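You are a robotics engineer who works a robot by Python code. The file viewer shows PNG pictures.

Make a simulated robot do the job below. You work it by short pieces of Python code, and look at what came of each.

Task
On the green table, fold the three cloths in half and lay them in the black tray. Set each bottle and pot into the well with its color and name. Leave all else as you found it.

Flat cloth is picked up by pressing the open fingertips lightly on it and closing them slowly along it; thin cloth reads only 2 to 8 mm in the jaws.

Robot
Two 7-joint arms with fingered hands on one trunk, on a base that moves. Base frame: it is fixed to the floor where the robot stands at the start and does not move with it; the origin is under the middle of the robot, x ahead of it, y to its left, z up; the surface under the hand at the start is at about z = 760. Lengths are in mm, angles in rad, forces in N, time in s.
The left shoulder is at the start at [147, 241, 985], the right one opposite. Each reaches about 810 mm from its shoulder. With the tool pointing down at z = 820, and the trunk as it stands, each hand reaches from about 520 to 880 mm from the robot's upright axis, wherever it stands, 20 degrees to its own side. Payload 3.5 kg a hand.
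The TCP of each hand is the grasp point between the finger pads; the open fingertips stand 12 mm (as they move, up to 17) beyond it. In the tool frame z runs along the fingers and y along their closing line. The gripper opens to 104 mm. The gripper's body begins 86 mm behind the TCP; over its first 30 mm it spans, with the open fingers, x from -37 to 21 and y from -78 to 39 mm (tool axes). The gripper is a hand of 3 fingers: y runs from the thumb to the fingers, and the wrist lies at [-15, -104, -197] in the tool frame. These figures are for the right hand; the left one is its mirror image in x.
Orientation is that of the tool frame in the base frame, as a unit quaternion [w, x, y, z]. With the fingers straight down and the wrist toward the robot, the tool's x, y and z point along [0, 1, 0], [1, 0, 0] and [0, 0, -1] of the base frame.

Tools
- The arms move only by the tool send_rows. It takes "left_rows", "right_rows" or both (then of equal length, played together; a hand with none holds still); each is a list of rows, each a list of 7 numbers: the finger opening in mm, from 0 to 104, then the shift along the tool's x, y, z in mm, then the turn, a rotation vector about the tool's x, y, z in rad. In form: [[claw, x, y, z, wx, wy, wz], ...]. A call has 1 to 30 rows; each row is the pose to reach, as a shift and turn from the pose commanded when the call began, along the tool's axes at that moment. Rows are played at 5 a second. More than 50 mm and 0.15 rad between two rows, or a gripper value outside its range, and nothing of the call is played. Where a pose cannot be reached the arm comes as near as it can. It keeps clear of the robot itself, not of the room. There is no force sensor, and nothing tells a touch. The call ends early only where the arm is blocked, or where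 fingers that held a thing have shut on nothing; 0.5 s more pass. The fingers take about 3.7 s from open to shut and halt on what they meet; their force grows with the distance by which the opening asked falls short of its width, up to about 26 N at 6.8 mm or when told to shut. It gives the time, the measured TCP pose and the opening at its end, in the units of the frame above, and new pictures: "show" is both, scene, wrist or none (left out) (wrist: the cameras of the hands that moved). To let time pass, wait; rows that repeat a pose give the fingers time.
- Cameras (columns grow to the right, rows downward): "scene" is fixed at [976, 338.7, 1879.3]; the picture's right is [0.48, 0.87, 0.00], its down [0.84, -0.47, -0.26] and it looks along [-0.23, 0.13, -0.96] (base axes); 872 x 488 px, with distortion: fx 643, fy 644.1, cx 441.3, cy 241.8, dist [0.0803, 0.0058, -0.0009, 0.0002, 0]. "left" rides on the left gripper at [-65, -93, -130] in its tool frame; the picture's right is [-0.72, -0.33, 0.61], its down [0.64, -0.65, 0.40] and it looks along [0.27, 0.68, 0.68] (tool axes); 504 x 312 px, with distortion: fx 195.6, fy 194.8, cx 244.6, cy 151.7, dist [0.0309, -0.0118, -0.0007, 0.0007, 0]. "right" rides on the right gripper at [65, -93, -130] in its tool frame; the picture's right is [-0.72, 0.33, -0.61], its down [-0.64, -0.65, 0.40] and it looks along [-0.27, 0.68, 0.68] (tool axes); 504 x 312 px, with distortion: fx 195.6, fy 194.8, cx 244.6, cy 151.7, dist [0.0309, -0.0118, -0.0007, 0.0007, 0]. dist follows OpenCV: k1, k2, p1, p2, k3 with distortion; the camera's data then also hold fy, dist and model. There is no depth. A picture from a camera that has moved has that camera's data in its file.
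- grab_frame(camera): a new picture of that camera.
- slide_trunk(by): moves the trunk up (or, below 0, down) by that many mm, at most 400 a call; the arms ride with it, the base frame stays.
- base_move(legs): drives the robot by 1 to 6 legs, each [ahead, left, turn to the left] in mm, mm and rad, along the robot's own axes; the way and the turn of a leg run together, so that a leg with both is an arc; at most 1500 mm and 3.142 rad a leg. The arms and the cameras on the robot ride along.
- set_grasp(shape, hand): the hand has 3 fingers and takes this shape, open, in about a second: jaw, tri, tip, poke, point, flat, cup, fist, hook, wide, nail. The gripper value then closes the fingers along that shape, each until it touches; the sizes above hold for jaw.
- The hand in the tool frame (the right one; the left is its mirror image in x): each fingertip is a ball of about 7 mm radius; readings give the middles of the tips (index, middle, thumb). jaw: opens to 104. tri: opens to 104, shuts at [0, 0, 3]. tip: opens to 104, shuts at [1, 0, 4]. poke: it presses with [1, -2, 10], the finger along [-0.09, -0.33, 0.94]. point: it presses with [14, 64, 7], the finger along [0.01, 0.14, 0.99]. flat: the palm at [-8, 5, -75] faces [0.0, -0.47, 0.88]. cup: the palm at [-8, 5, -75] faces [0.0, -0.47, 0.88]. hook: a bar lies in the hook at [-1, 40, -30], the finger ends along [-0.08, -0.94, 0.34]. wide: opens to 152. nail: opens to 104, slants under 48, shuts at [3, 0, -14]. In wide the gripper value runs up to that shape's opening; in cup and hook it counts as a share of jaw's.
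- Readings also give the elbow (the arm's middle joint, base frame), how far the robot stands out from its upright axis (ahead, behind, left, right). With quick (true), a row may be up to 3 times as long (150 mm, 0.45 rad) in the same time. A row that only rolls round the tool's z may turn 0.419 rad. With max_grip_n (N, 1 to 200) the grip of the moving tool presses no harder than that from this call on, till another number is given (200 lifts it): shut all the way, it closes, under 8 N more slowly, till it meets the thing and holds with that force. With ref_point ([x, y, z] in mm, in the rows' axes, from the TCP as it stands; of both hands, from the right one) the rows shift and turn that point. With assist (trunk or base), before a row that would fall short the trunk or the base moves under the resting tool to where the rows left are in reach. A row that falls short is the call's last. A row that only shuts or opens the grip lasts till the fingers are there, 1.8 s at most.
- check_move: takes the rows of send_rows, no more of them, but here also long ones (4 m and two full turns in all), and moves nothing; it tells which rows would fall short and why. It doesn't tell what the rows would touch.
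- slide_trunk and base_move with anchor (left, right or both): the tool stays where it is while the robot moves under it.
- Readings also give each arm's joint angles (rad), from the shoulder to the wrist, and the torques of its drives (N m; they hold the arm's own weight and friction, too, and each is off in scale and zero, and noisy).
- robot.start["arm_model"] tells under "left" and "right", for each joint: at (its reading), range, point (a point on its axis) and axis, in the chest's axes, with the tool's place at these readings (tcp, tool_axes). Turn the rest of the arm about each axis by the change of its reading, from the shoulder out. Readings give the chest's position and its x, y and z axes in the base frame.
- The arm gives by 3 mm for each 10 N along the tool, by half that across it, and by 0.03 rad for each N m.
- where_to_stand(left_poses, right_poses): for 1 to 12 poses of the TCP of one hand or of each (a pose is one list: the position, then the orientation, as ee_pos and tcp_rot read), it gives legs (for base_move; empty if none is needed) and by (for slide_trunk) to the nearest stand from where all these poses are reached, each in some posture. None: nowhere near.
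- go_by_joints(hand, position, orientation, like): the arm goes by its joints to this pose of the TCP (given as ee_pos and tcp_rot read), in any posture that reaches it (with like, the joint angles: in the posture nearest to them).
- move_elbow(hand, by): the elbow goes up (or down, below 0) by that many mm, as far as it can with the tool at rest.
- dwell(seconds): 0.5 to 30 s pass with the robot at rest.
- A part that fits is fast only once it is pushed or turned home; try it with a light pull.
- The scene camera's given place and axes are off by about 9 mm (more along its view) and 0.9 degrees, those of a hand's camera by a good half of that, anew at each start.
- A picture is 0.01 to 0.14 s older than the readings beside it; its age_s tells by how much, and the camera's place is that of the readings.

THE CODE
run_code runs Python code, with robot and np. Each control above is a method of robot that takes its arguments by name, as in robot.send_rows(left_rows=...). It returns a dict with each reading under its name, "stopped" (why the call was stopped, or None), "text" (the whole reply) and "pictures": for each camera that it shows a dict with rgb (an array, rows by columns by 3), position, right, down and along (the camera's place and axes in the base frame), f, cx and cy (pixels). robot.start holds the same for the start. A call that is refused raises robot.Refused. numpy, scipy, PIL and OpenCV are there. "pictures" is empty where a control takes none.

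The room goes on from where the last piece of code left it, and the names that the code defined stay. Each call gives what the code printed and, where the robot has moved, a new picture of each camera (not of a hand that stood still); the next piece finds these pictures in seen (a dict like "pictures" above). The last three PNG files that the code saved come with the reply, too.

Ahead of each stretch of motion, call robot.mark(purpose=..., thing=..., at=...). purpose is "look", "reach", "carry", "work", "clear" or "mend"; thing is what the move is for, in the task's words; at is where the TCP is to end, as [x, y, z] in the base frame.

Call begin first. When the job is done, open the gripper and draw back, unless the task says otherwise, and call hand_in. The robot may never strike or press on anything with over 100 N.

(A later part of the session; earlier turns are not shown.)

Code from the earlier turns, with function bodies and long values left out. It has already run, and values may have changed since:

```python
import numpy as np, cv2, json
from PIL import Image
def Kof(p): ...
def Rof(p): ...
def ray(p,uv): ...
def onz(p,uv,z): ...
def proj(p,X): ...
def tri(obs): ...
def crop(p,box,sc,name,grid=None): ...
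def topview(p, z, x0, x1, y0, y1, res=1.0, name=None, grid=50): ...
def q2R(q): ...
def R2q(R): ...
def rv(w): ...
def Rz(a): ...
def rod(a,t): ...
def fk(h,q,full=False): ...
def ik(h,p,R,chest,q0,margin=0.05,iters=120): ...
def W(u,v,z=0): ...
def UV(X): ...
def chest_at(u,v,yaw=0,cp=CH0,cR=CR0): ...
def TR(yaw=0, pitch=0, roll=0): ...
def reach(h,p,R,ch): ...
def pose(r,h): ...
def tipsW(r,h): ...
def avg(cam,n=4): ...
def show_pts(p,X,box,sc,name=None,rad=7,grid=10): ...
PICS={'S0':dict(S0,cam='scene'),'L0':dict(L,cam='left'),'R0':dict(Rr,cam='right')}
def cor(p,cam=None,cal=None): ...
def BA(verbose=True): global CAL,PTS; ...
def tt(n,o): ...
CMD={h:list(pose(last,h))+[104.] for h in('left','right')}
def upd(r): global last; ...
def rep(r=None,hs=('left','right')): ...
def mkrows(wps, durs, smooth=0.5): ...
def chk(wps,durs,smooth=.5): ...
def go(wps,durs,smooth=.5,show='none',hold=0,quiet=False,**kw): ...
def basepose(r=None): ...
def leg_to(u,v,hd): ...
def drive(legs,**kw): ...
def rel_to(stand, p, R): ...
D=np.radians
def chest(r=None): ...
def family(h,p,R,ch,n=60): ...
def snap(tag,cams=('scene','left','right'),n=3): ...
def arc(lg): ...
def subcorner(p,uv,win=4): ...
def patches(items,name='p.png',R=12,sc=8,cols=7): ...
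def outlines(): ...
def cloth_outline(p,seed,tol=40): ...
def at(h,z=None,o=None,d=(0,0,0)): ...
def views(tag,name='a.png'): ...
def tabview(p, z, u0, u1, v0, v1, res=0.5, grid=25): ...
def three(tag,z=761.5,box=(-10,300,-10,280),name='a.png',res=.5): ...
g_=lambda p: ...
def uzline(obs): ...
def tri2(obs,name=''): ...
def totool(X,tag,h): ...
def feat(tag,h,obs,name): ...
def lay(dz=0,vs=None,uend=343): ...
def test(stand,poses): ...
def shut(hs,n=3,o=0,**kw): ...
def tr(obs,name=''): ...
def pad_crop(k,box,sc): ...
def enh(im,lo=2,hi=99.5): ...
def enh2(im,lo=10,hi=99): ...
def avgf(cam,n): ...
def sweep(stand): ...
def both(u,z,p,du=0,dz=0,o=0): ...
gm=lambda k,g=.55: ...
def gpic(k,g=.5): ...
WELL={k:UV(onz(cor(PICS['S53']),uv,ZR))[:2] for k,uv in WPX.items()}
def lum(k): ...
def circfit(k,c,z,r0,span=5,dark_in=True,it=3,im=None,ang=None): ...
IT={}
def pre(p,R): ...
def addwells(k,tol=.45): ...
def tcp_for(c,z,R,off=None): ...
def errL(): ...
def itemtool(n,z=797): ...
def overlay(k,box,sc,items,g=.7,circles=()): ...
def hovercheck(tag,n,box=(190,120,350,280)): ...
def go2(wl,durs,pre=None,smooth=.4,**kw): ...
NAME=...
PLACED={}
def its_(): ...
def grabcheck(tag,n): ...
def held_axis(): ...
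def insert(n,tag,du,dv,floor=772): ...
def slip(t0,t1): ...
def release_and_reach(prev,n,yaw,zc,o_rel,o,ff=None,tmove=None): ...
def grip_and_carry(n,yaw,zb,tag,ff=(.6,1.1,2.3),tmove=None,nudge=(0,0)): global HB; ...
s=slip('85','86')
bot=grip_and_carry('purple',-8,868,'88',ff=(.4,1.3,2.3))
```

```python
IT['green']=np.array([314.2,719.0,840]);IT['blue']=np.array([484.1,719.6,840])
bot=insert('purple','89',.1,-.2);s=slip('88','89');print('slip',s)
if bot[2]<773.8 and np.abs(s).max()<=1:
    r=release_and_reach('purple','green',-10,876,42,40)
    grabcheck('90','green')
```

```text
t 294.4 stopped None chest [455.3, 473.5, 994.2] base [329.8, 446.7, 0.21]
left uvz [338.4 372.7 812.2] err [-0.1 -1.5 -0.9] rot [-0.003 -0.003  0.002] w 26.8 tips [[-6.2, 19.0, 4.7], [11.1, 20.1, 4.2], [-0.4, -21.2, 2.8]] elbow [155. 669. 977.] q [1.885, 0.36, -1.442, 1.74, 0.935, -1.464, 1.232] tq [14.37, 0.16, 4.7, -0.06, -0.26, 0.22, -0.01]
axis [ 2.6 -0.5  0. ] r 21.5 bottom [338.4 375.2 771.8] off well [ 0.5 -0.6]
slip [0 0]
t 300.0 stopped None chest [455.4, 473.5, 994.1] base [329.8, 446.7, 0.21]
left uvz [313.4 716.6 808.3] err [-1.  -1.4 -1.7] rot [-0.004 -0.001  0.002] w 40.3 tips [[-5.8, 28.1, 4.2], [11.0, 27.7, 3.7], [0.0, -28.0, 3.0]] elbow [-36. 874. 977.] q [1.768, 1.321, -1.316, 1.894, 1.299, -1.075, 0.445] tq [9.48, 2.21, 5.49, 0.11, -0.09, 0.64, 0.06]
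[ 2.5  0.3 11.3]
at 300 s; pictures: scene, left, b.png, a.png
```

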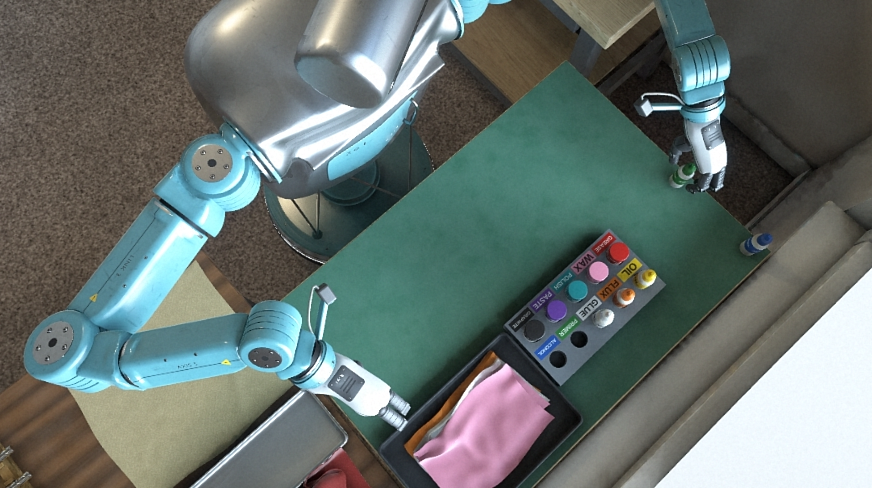

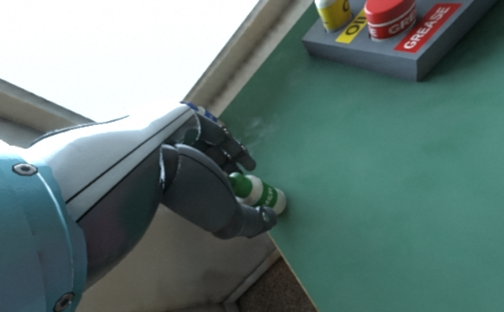

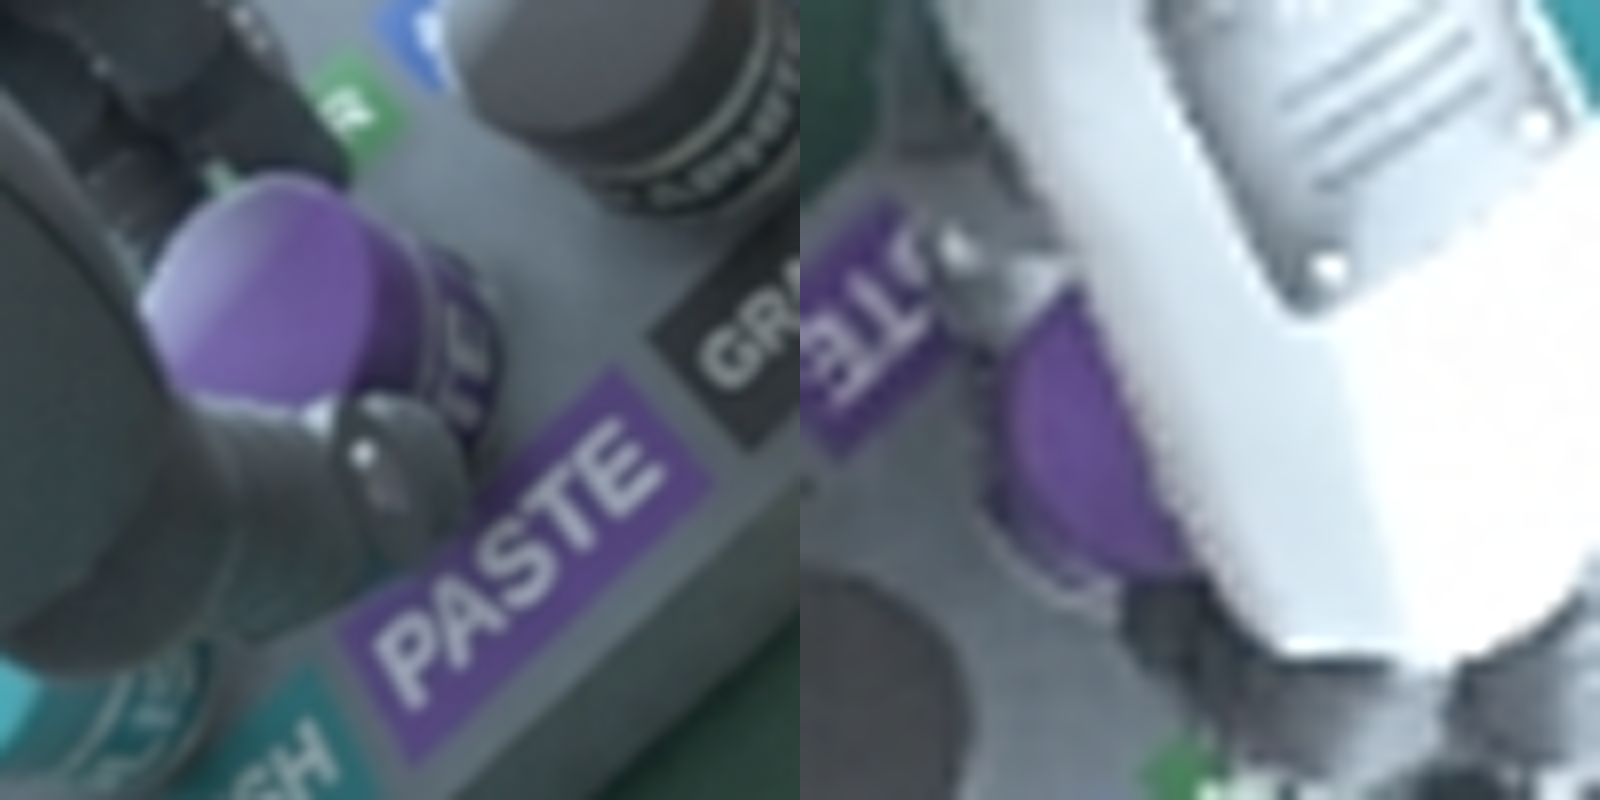

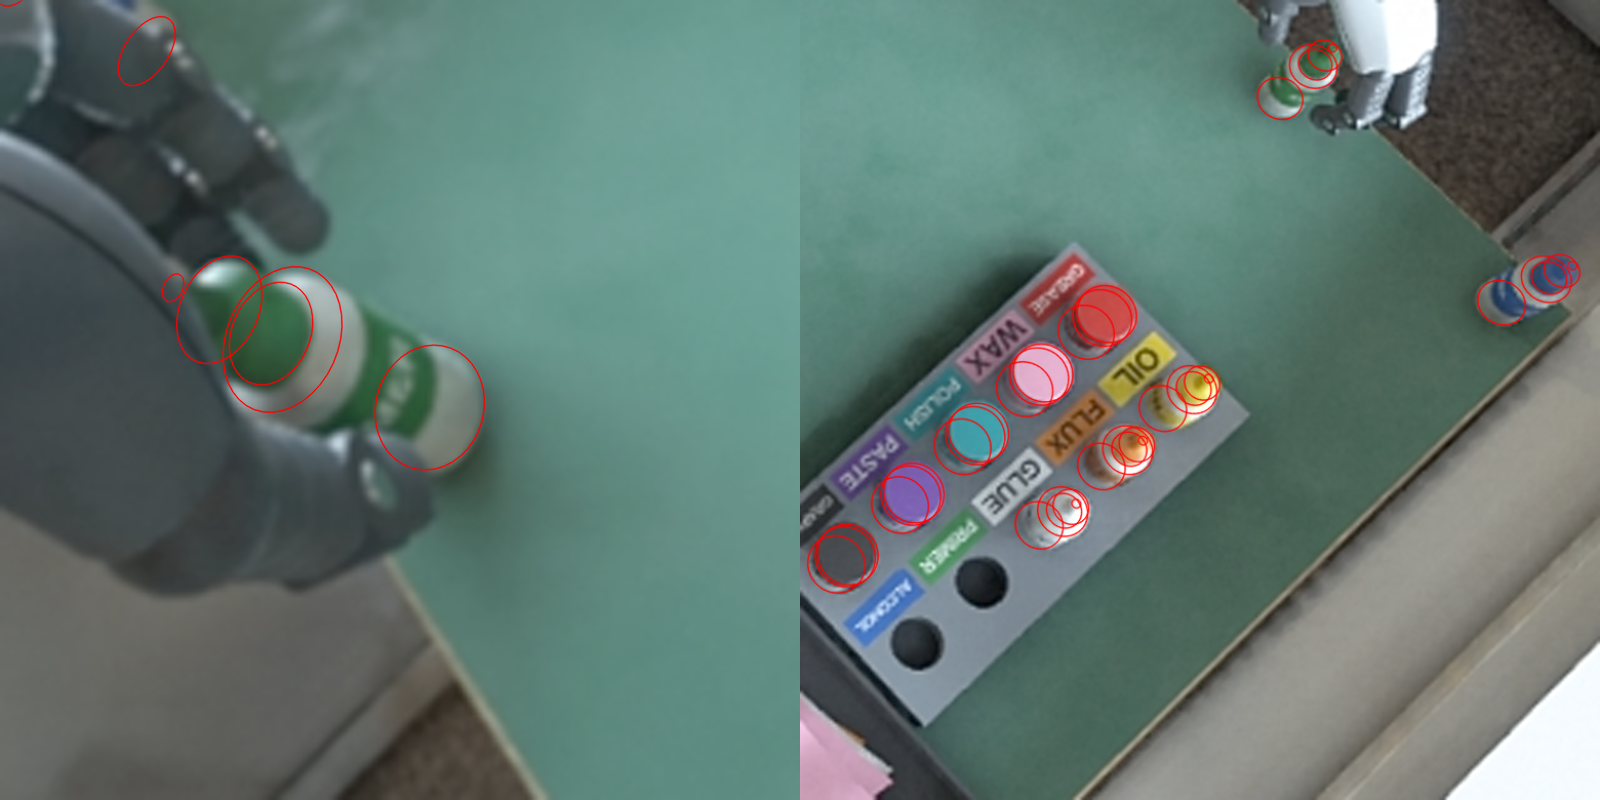

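```python
bot=grip_and_carry('green',-7,868,'91')
```

```text
t 301.5 stopped None chest [455.4, 473.5, 994.1] base [329.8, 446.7, 0.21]
left uvz [313.4 716.4 808.1] err [-1.  -1.6 -1.9] rot [-0.001 -0.001  0.002] w 20.3 tips [[-6.6, 13.8, 3.6], [10.4, 16.9, 4.4], [0.1, -17.6, 2.5]] elbow [-36. 874. 977.] q [1.766, 1.321, -1.316, 1.894, 1.299, -1.075, 0.445] tq [9.94, 2.03, 5.61, 0.14, -0.06, 0.61, 0.01]
axis [ 2.9 -0.5  0. ] 18.0 HB 47.8
t 307.2 stopped None chest [455.3, 473.5, 994.3] base [329.8, 446.7, 0.21]
left uvz [398.6 372.6 837.9] err [-0.1 -1.4 -2.2] rot [-0.004  0.001 -0.001] w 20.5 tips [[-6.6, 13.8, 3.6], [11.7, 17.3, 3.5], [0.0, -19.4, 2.9]] elbow [161. 642. 993.] q [1.939, 0.267, -1.421, 1.435, 0.995, -1.391, 1.052] tq [17.46, -0.24, 5.13, 0.1, -0.34, 0.33, 0.05]
axis [ 3.2 -0.8  0. ] r 19.3 bottom [398.4 375.9 790.1] off well [0.5 0. ]
at 307 s; pictures: scene, left, a.png, b.png
```

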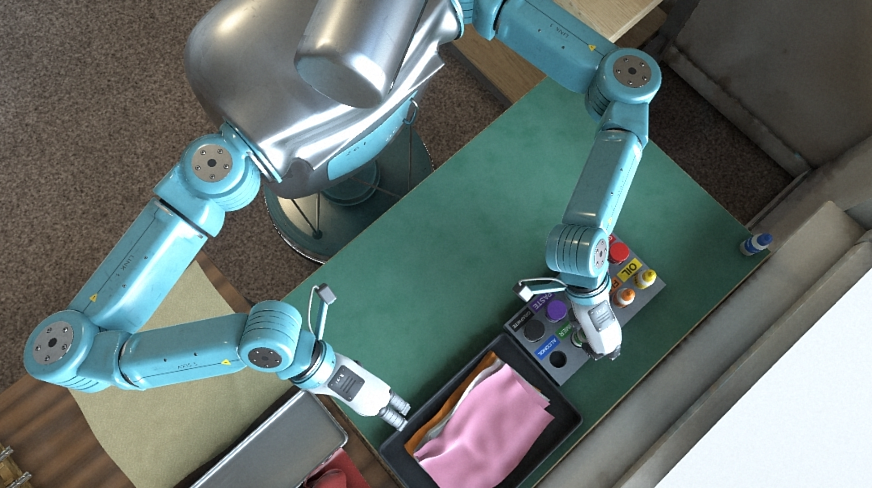

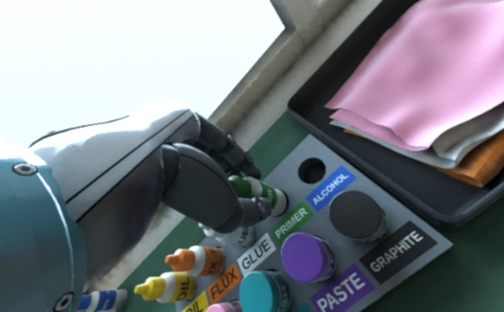

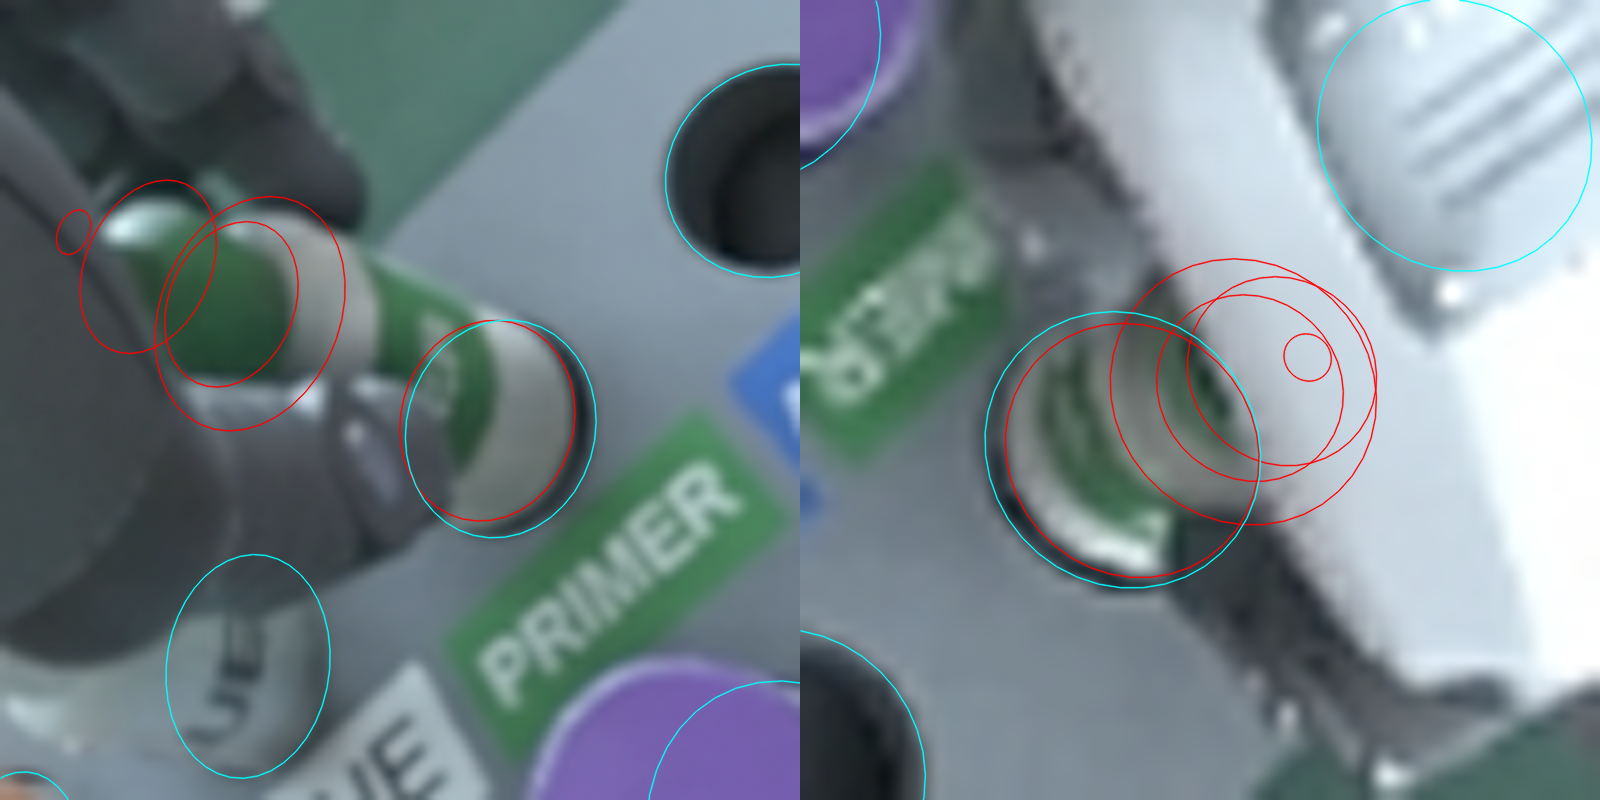

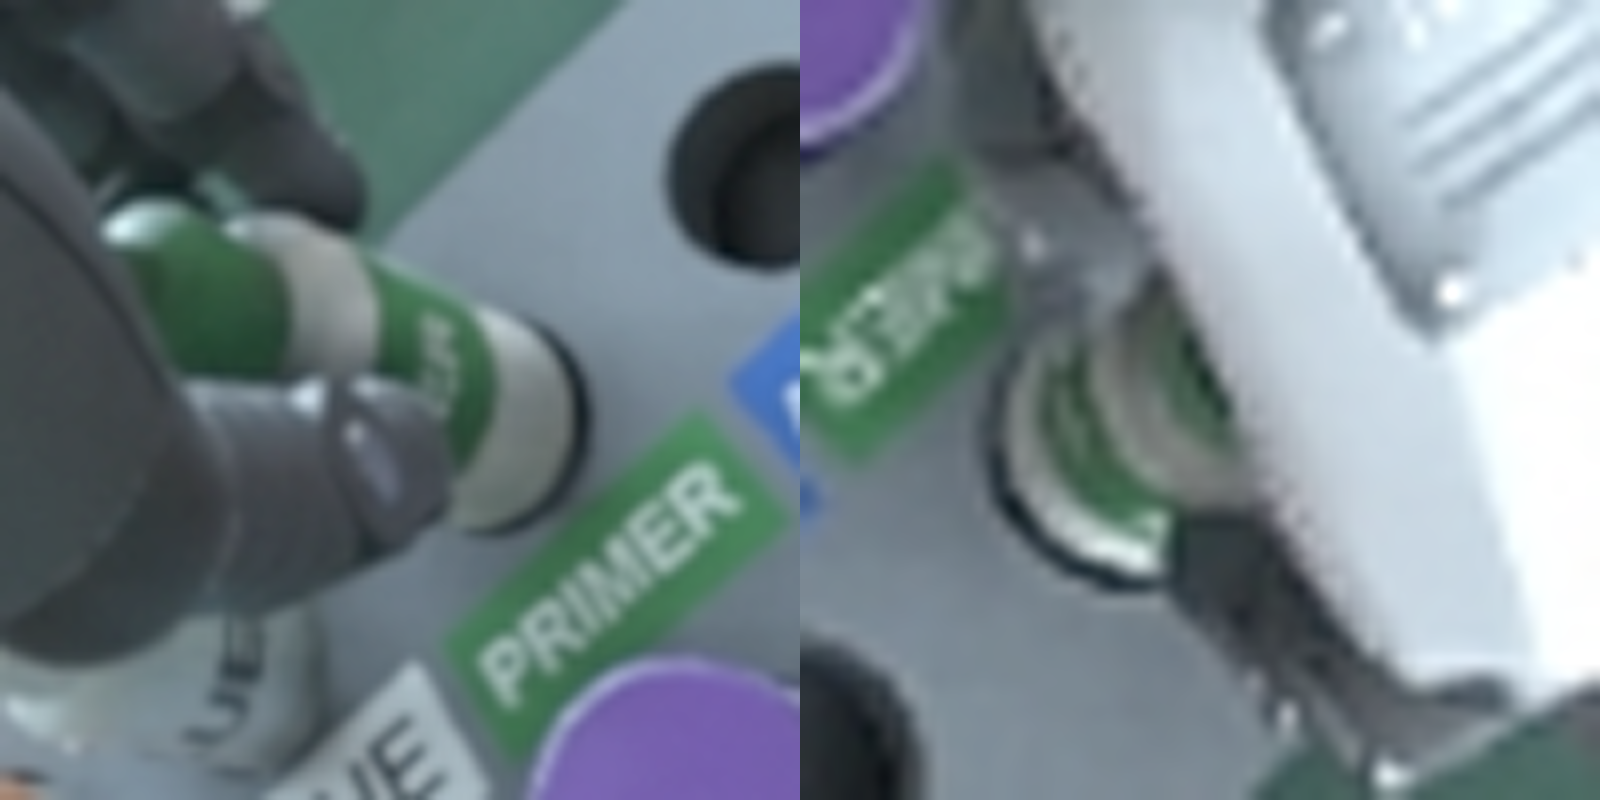

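```python
bot=insert('green','92',0,-.6);s=slip('91','92');print('slip',s)
if bot[2]<773.8 and np.abs(s).max()<=1:
    r=release_and_reach('green','blue',-7,884,36,41)
    grabcheck('93','blue')
```

```text
t 308.9 stopped None chest [455.2, 473.5, 994.5] base [329.8, 446.7, 0.21]
left uvz [398.8 372.1 819.6] err [ 0.1 -1.3 -1.2] rot [-0.006  0.003 -0.001] w 20.5 tips [[-6.6, 13.8, 3.6], [11.7, 17.3, 3.5], [0.0, -19.4, 2.9]] elbow [160. 642. 987.] q [1.92, 0.272, -1.456, 1.442, 0.977, -1.356, 1.077] tq [15.88, 0.78, 4.84, 0.3, -0.41, 0.35, 0.07]
axis [ 3.2 -0.8  0. ] r 19.3 bottom [398.7 375.5 771.8] off well [ 0.8 -0.4]
slip [0 0]
t 314.9 stopped None chest [456.0, 473.7, 992.7] base [329.8, 446.7, 0.21]
left uvz [483.5 717.9 808.4] err [-1.  -0.7 -1.6] rot [-0.004  0.001 -0.001] w 40.8 tips [[-5.9, 26.9, 5.0], [11.7, 28.2, 4.6], [0.5, -27.2, 3.1]] elbow [104. 772. 970.] q [1.836, 0.738, -1.271, 0.962, 1.321, -1.072, 0.086] tq [16.39, 0.69, 4.46, 0.79, 0.19, 0.67, 0.01]
[ 1.8  0.4 11.4]
at 315 s; pictures: scene, left, b.png, a.png
```

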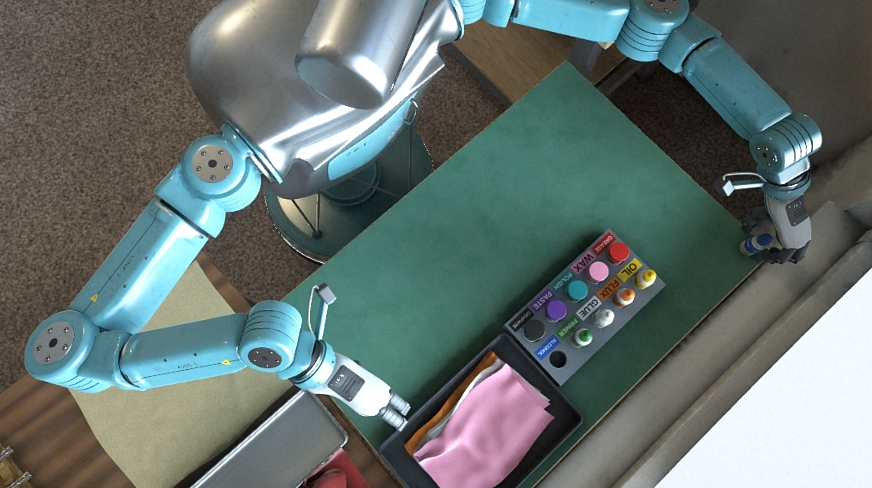

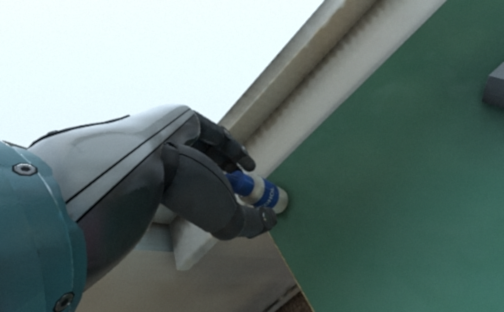

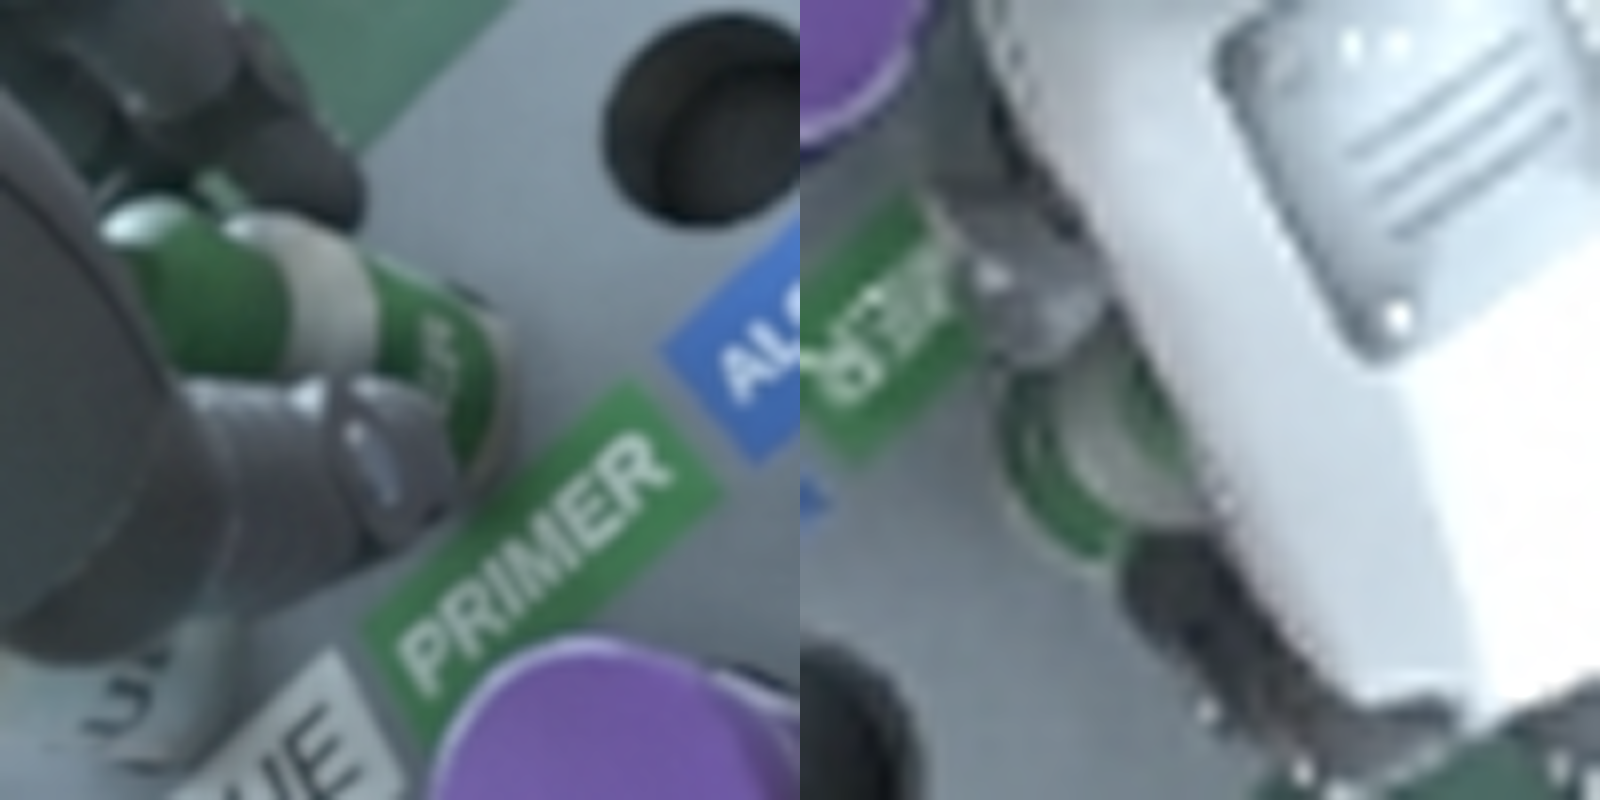

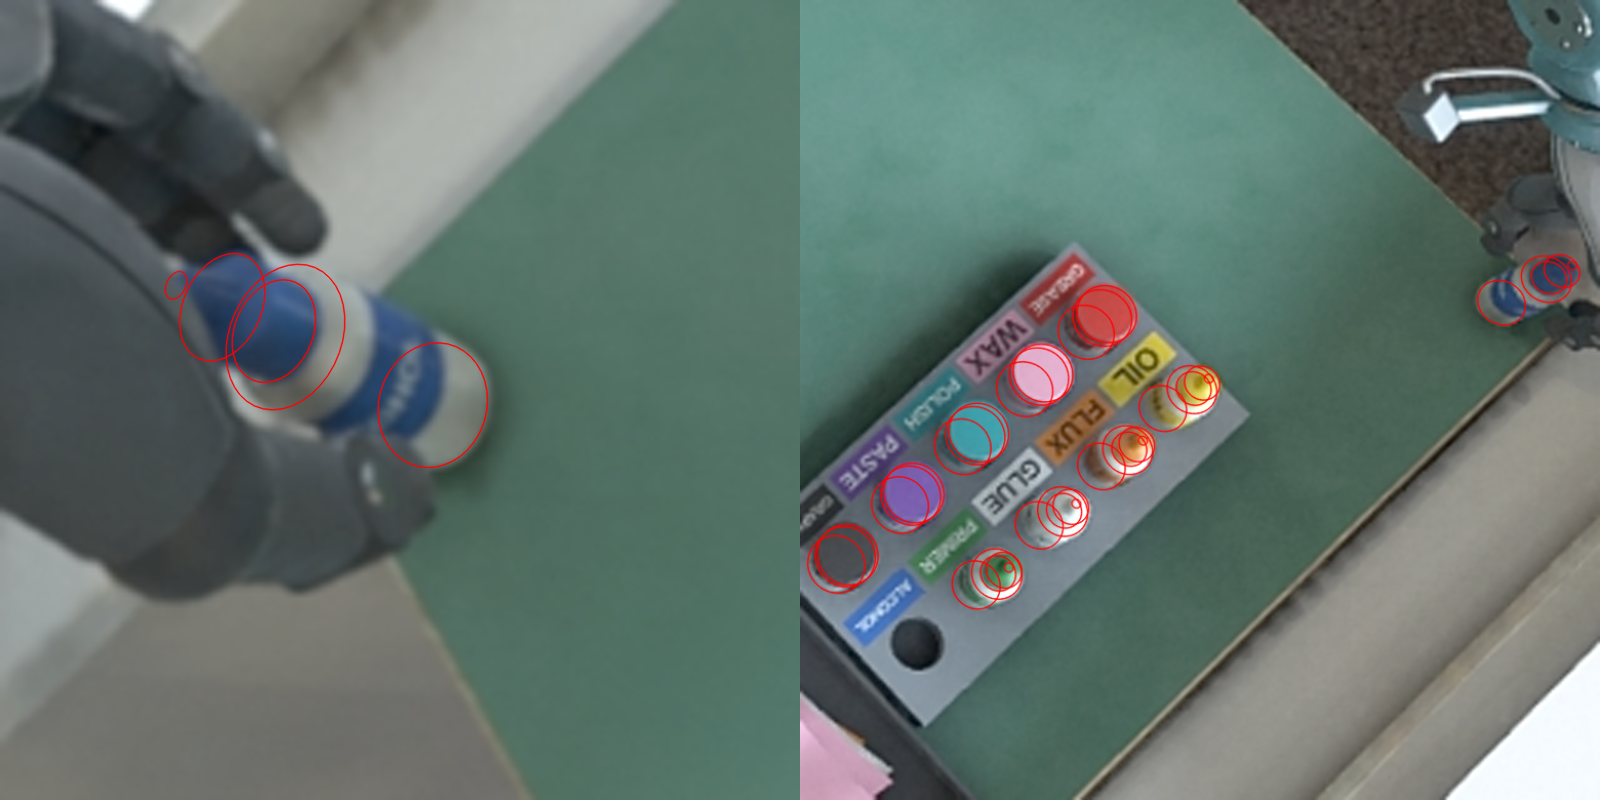

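```python
bot=grip_and_carry('blue',-7,866,'94',ff=(.5,.9,2.3))
```

```text
t 316.7 stopped None chest [456.0, 473.7, 992.7] base [329.8, 446.7, 0.21]
left uvz [483.4 717.9 808.3] err [-1.1 -0.7 -1.7] rot [-0.004  0.001 -0.001] w 20.5 tips [[-5.5, 13.4, 3.7], [10.6, 14.7, 5.0], [-0.1, -20.7, 3.3]] elbow [104. 772. 970.] q [1.836, 0.738, -1.271, 0.962, 1.321, -1.072, 0.086] tq [16.8, 1.1, 4.13, 0.89, 0.15, 0.64, 0.02]
axis [ 2.6 -1.3  0. ] 18.5 HB 48.0
t 322.2 stopped None chest [456.0, 473.6, 993.0] base [329.8, 446.7, 0.21]
left uvz [399.3 322.3 838.4] err [-0.  -1.7 -1.9] rot [-0.006  0.003 -0.001] w 19.0 tips [[-5.5, 13.4, 3.7], [10.6, 14.7, 5.0], [-0.1, -20.7, 2.7]] elbow [ 166.  595. 1003.] q [1.983, 0.113, -1.471, 1.297, 1.018, -1.368, 1.089] tq [16.6, 0.16, 4.6, -0.06, -0.39, 0.34, 0.08]
axis [ 2.6 -1.3  0. ] r 18.5 bottom [398.7 325.2 790.4] off well [ 0.8 -0.7]
at 322 s; pictures: scene, left, a.png, b.png
```

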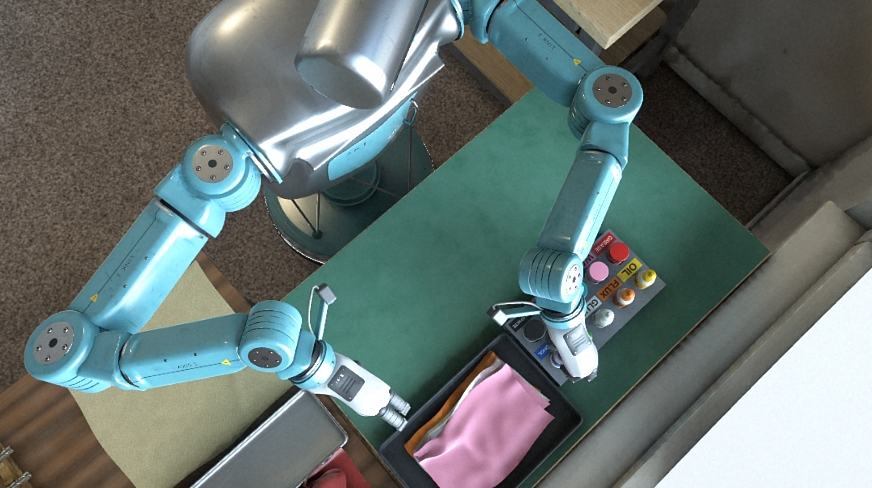

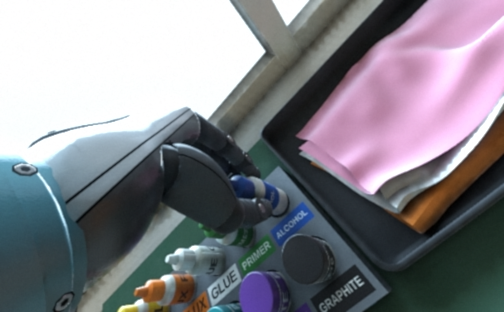

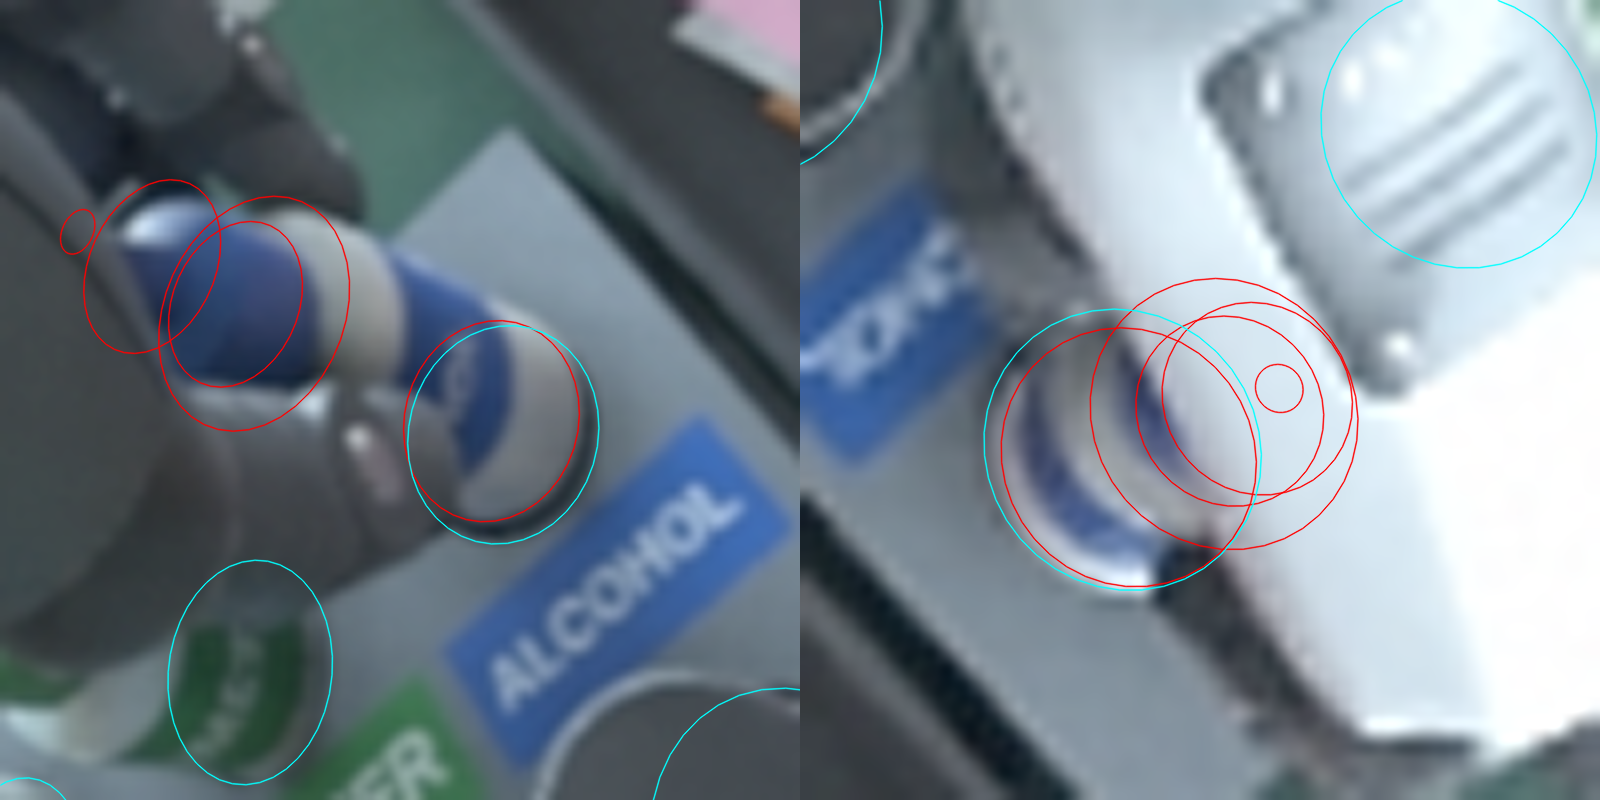

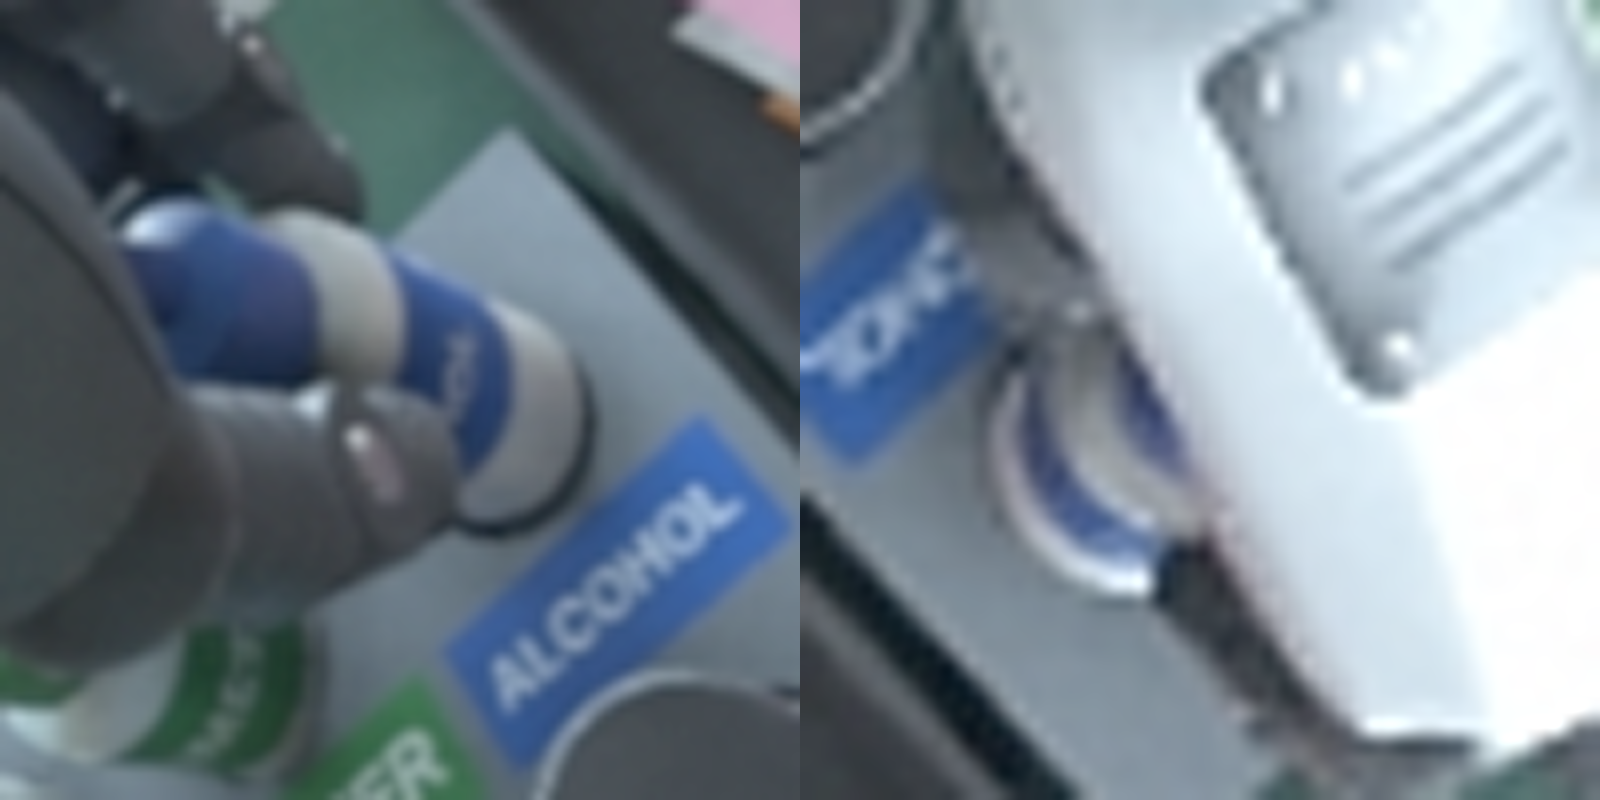

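```python
bot=insert('blue','95',-.6,1.4);s=slip('94','95');print('slip',s)
if bot[2]<773.8 and np.abs(s).max()<=1:
    pe=W(235,370,905)
    robot.mark(purpose='clear',thing=NAME['blue'],at=pe.tolist())
    r=robot.send_rows(left_rows=[[36,0,0,0,0,0,0]],show='none');upd(r);CMD['left'][2]=36
    IT['blue']=np.r_[WELL['blue'],0];PLACED['blue']=772
    p0,R0,_=CMD['left']
    r=go2([(np.r_[p0[:2],892],R0,40),(pe,TR(D(-12),.15),70)],[.75,1.2])
    snap('96',n=5)
    Image.fromarray(overlay('S96',(490,215,680,400),6,its_())).save('a.png')
    Image.fromarray(np.hstack([cv2.resize(gm(k,.7),None,fx=1.7,fy=1.7,interpolation=cv2.INTER_CUBIC) for k in('L96','R96')])).save('c.png')
```

```text
t 324.0 stopped None chest [455.8, 473.6, 993.0] base [329.8, 446.7, 0.21]
left uvz [398.8 324.4 820.1] err [ 0.  -1.  -0.6] rot [-0.006  0.003 -0.001] w 19.0 tips [[-5.5, 13.4, 3.7], [10.6, 14.7, 5.0], [-0.1, -20.7, 2.7]] elbow [166. 598. 992.] q [1.95, 0.126, -1.485, 1.316, 0.986, -1.349, 1.108] tq [15.05, 0.69, 4.29, 0.29, -0.18, 0.25, 0.05]
axis [ 2.6 -1.3  0. ] r 18.5 bottom [398.1 327.2 772.1] off well [0.2 1.4]
slip [0 0]
t 328.4 stopped None chest [455.4, 473.5, 994.0] base [329.8, 446.7, 0.21]
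left uvz [234.5 368.9 902.6] err [-0.5 -1.1 -2.4] rot [-0.003  0.003 -0.004] w 68.9 tips [[-6.6, 42.2, 4.0], [10.9, 41.5, 3.5], [-0.3, -43.0, 2.4]] elbow [ 146.  684. 1037.] q [2.089, 0.412, -1.365, 2.192, 1.04, -1.688, 1.499] tq [13.36, 0.21, 4.63, -1.5, -0.41, 0.05, 0.05]
at 328 s; pictures: scene, left, b.png, a.png, c.png
```

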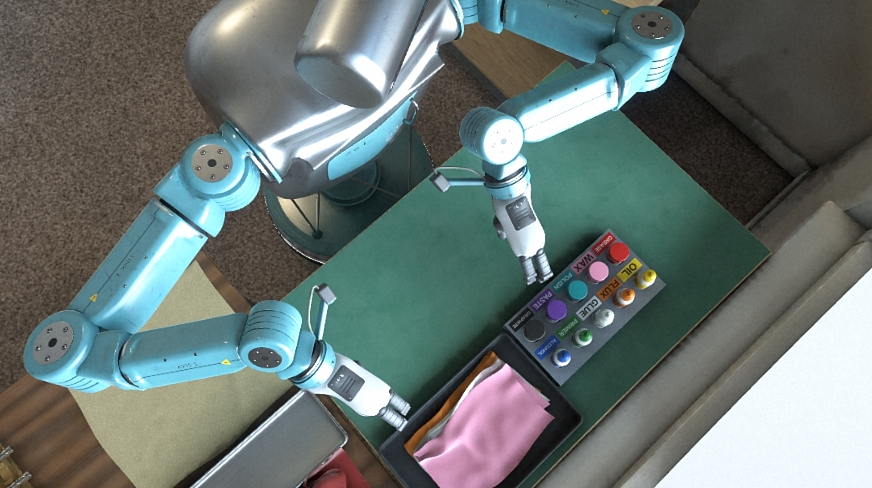

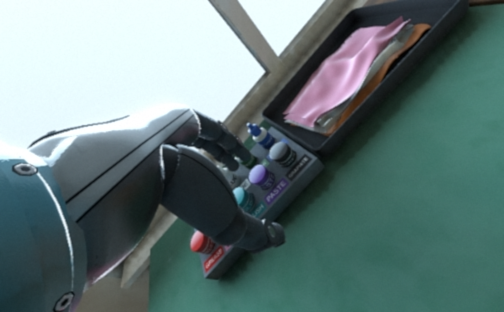

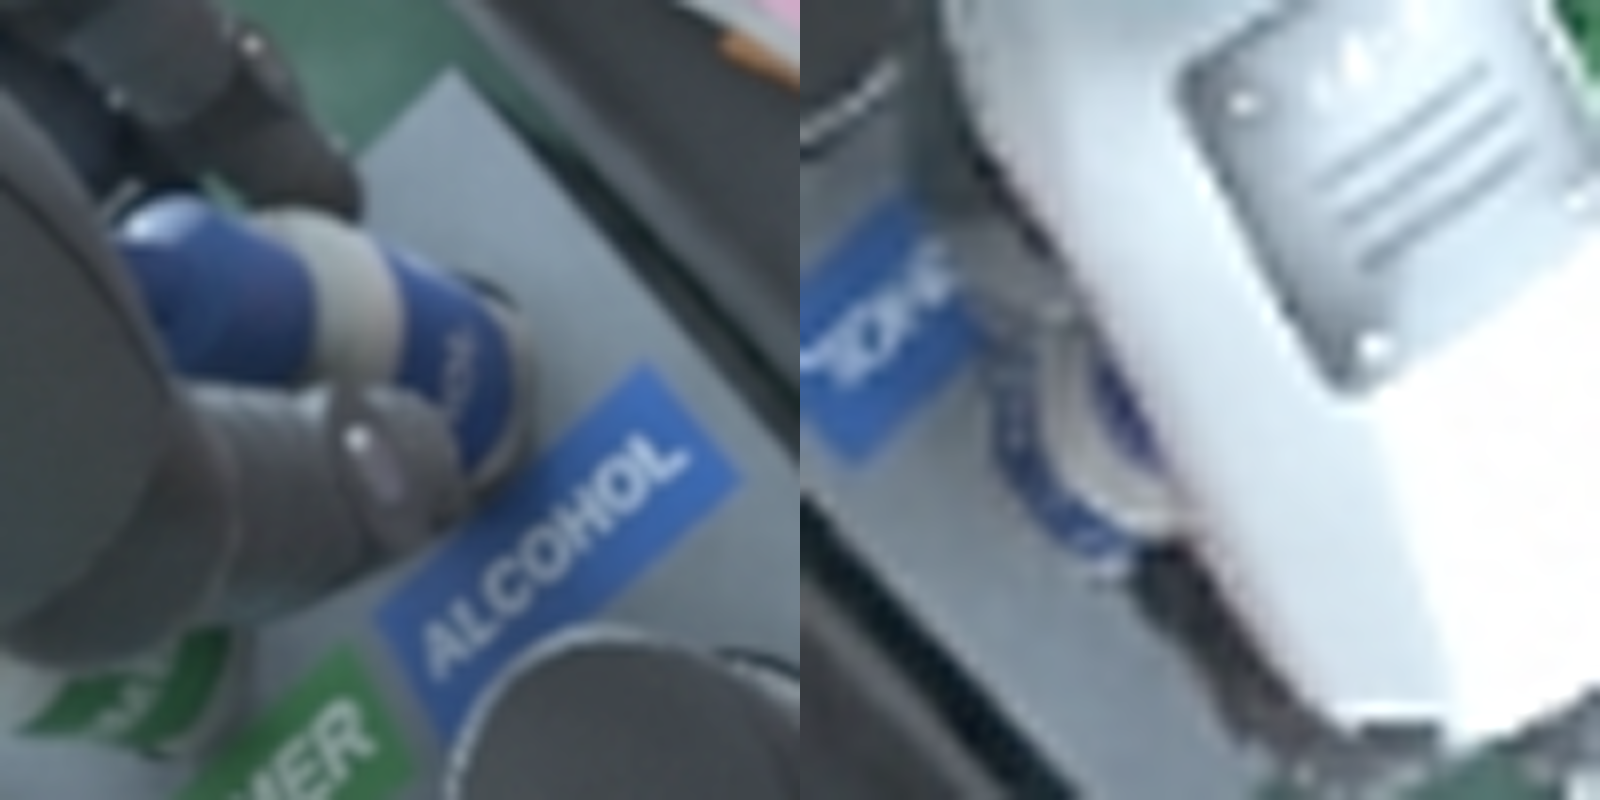

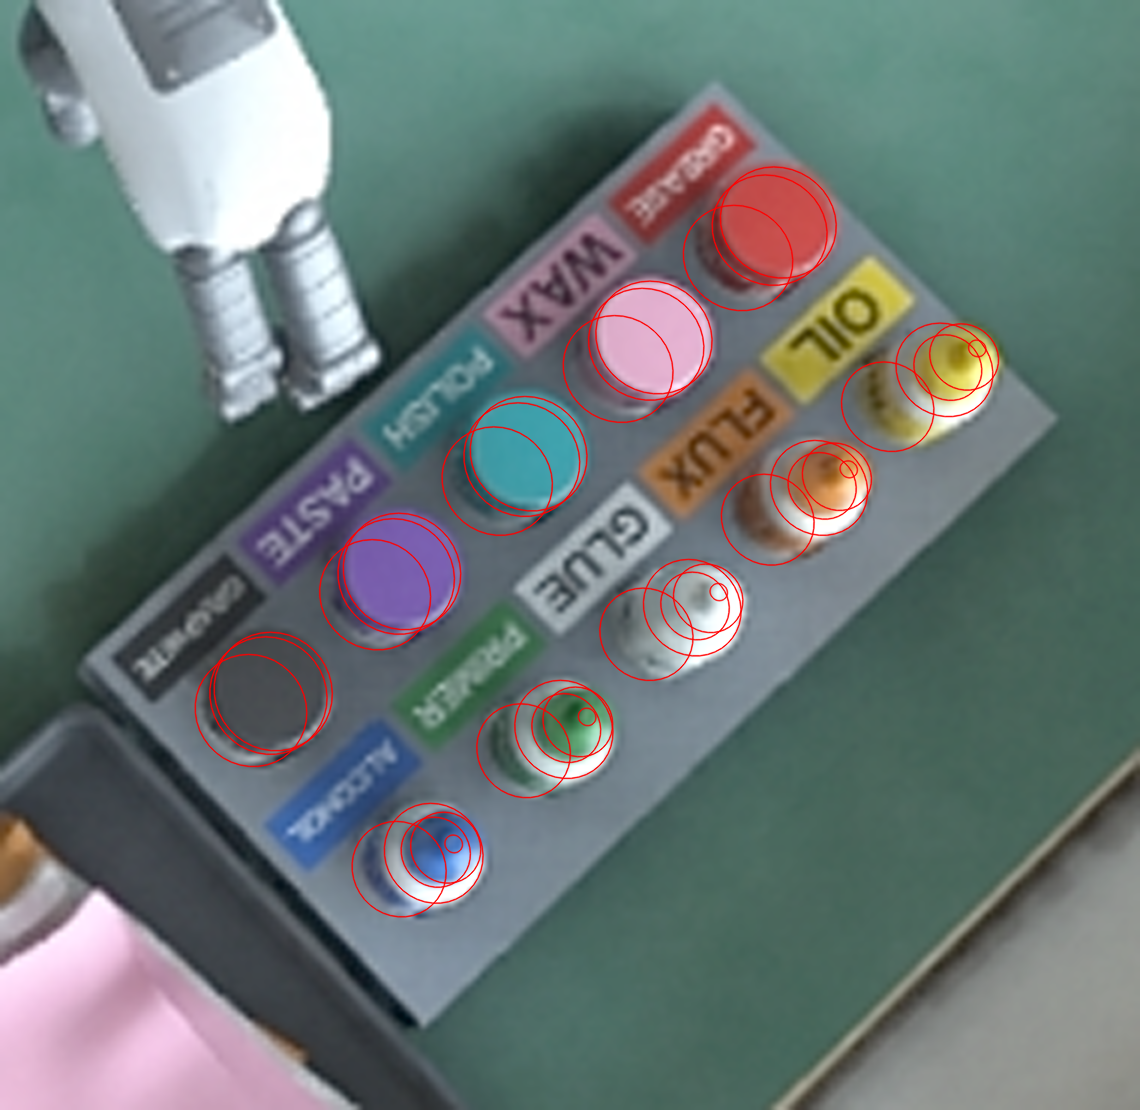

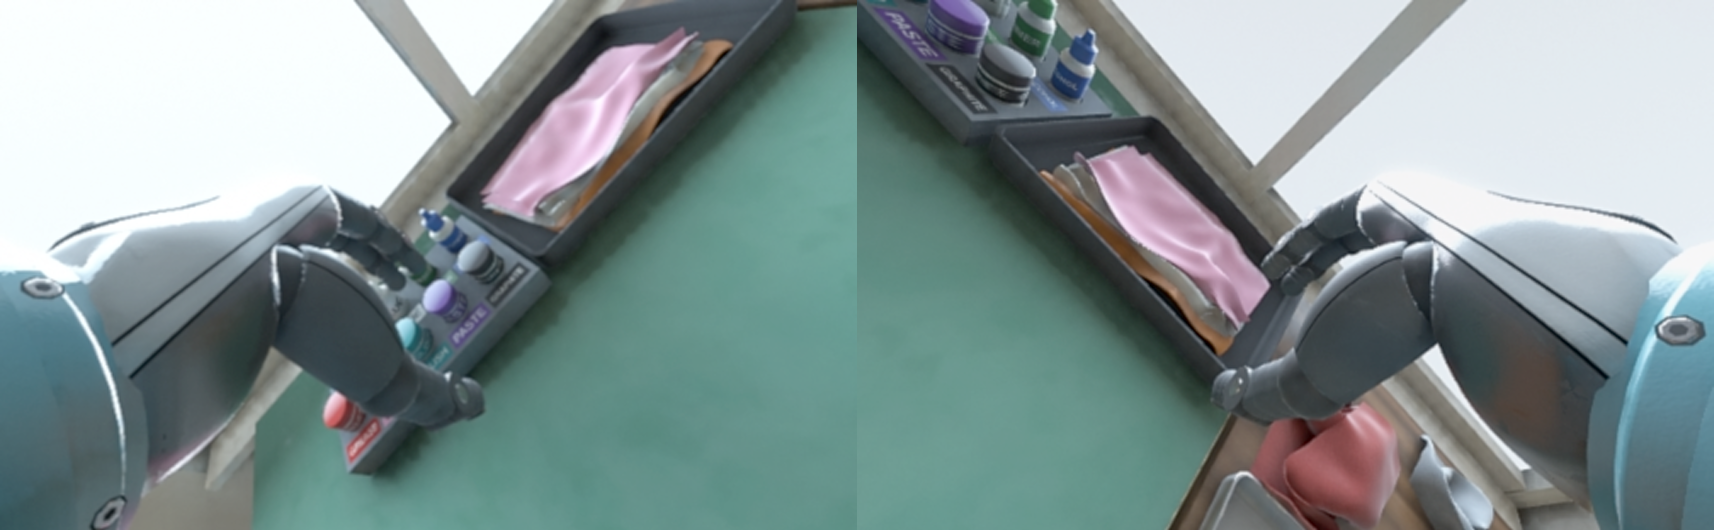

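```python
Image.fromarray(np.hstack([tabview(cor(PICS[k]),772,280,510,-10,310,.6) for k in('S96','L96','R96')])).save('a.png')
Image.fromarray(np.vstack([cv2.resize(PICS[k]['rgb'],None,fx=1.4,fy=1.4,interpolation=cv2.INTER_CUBIC) for k in('S0','S96')])).save('b.png')
Image.fromarray(np.hstack([crop(gm('L96',.7),(260,0,460,160),4,None),crop(gm('R96',.7),(80,60,280,220),4,None)])).save('c.png')
```

```text
at 328 s; pictures: a.png, b.png, c.png
```

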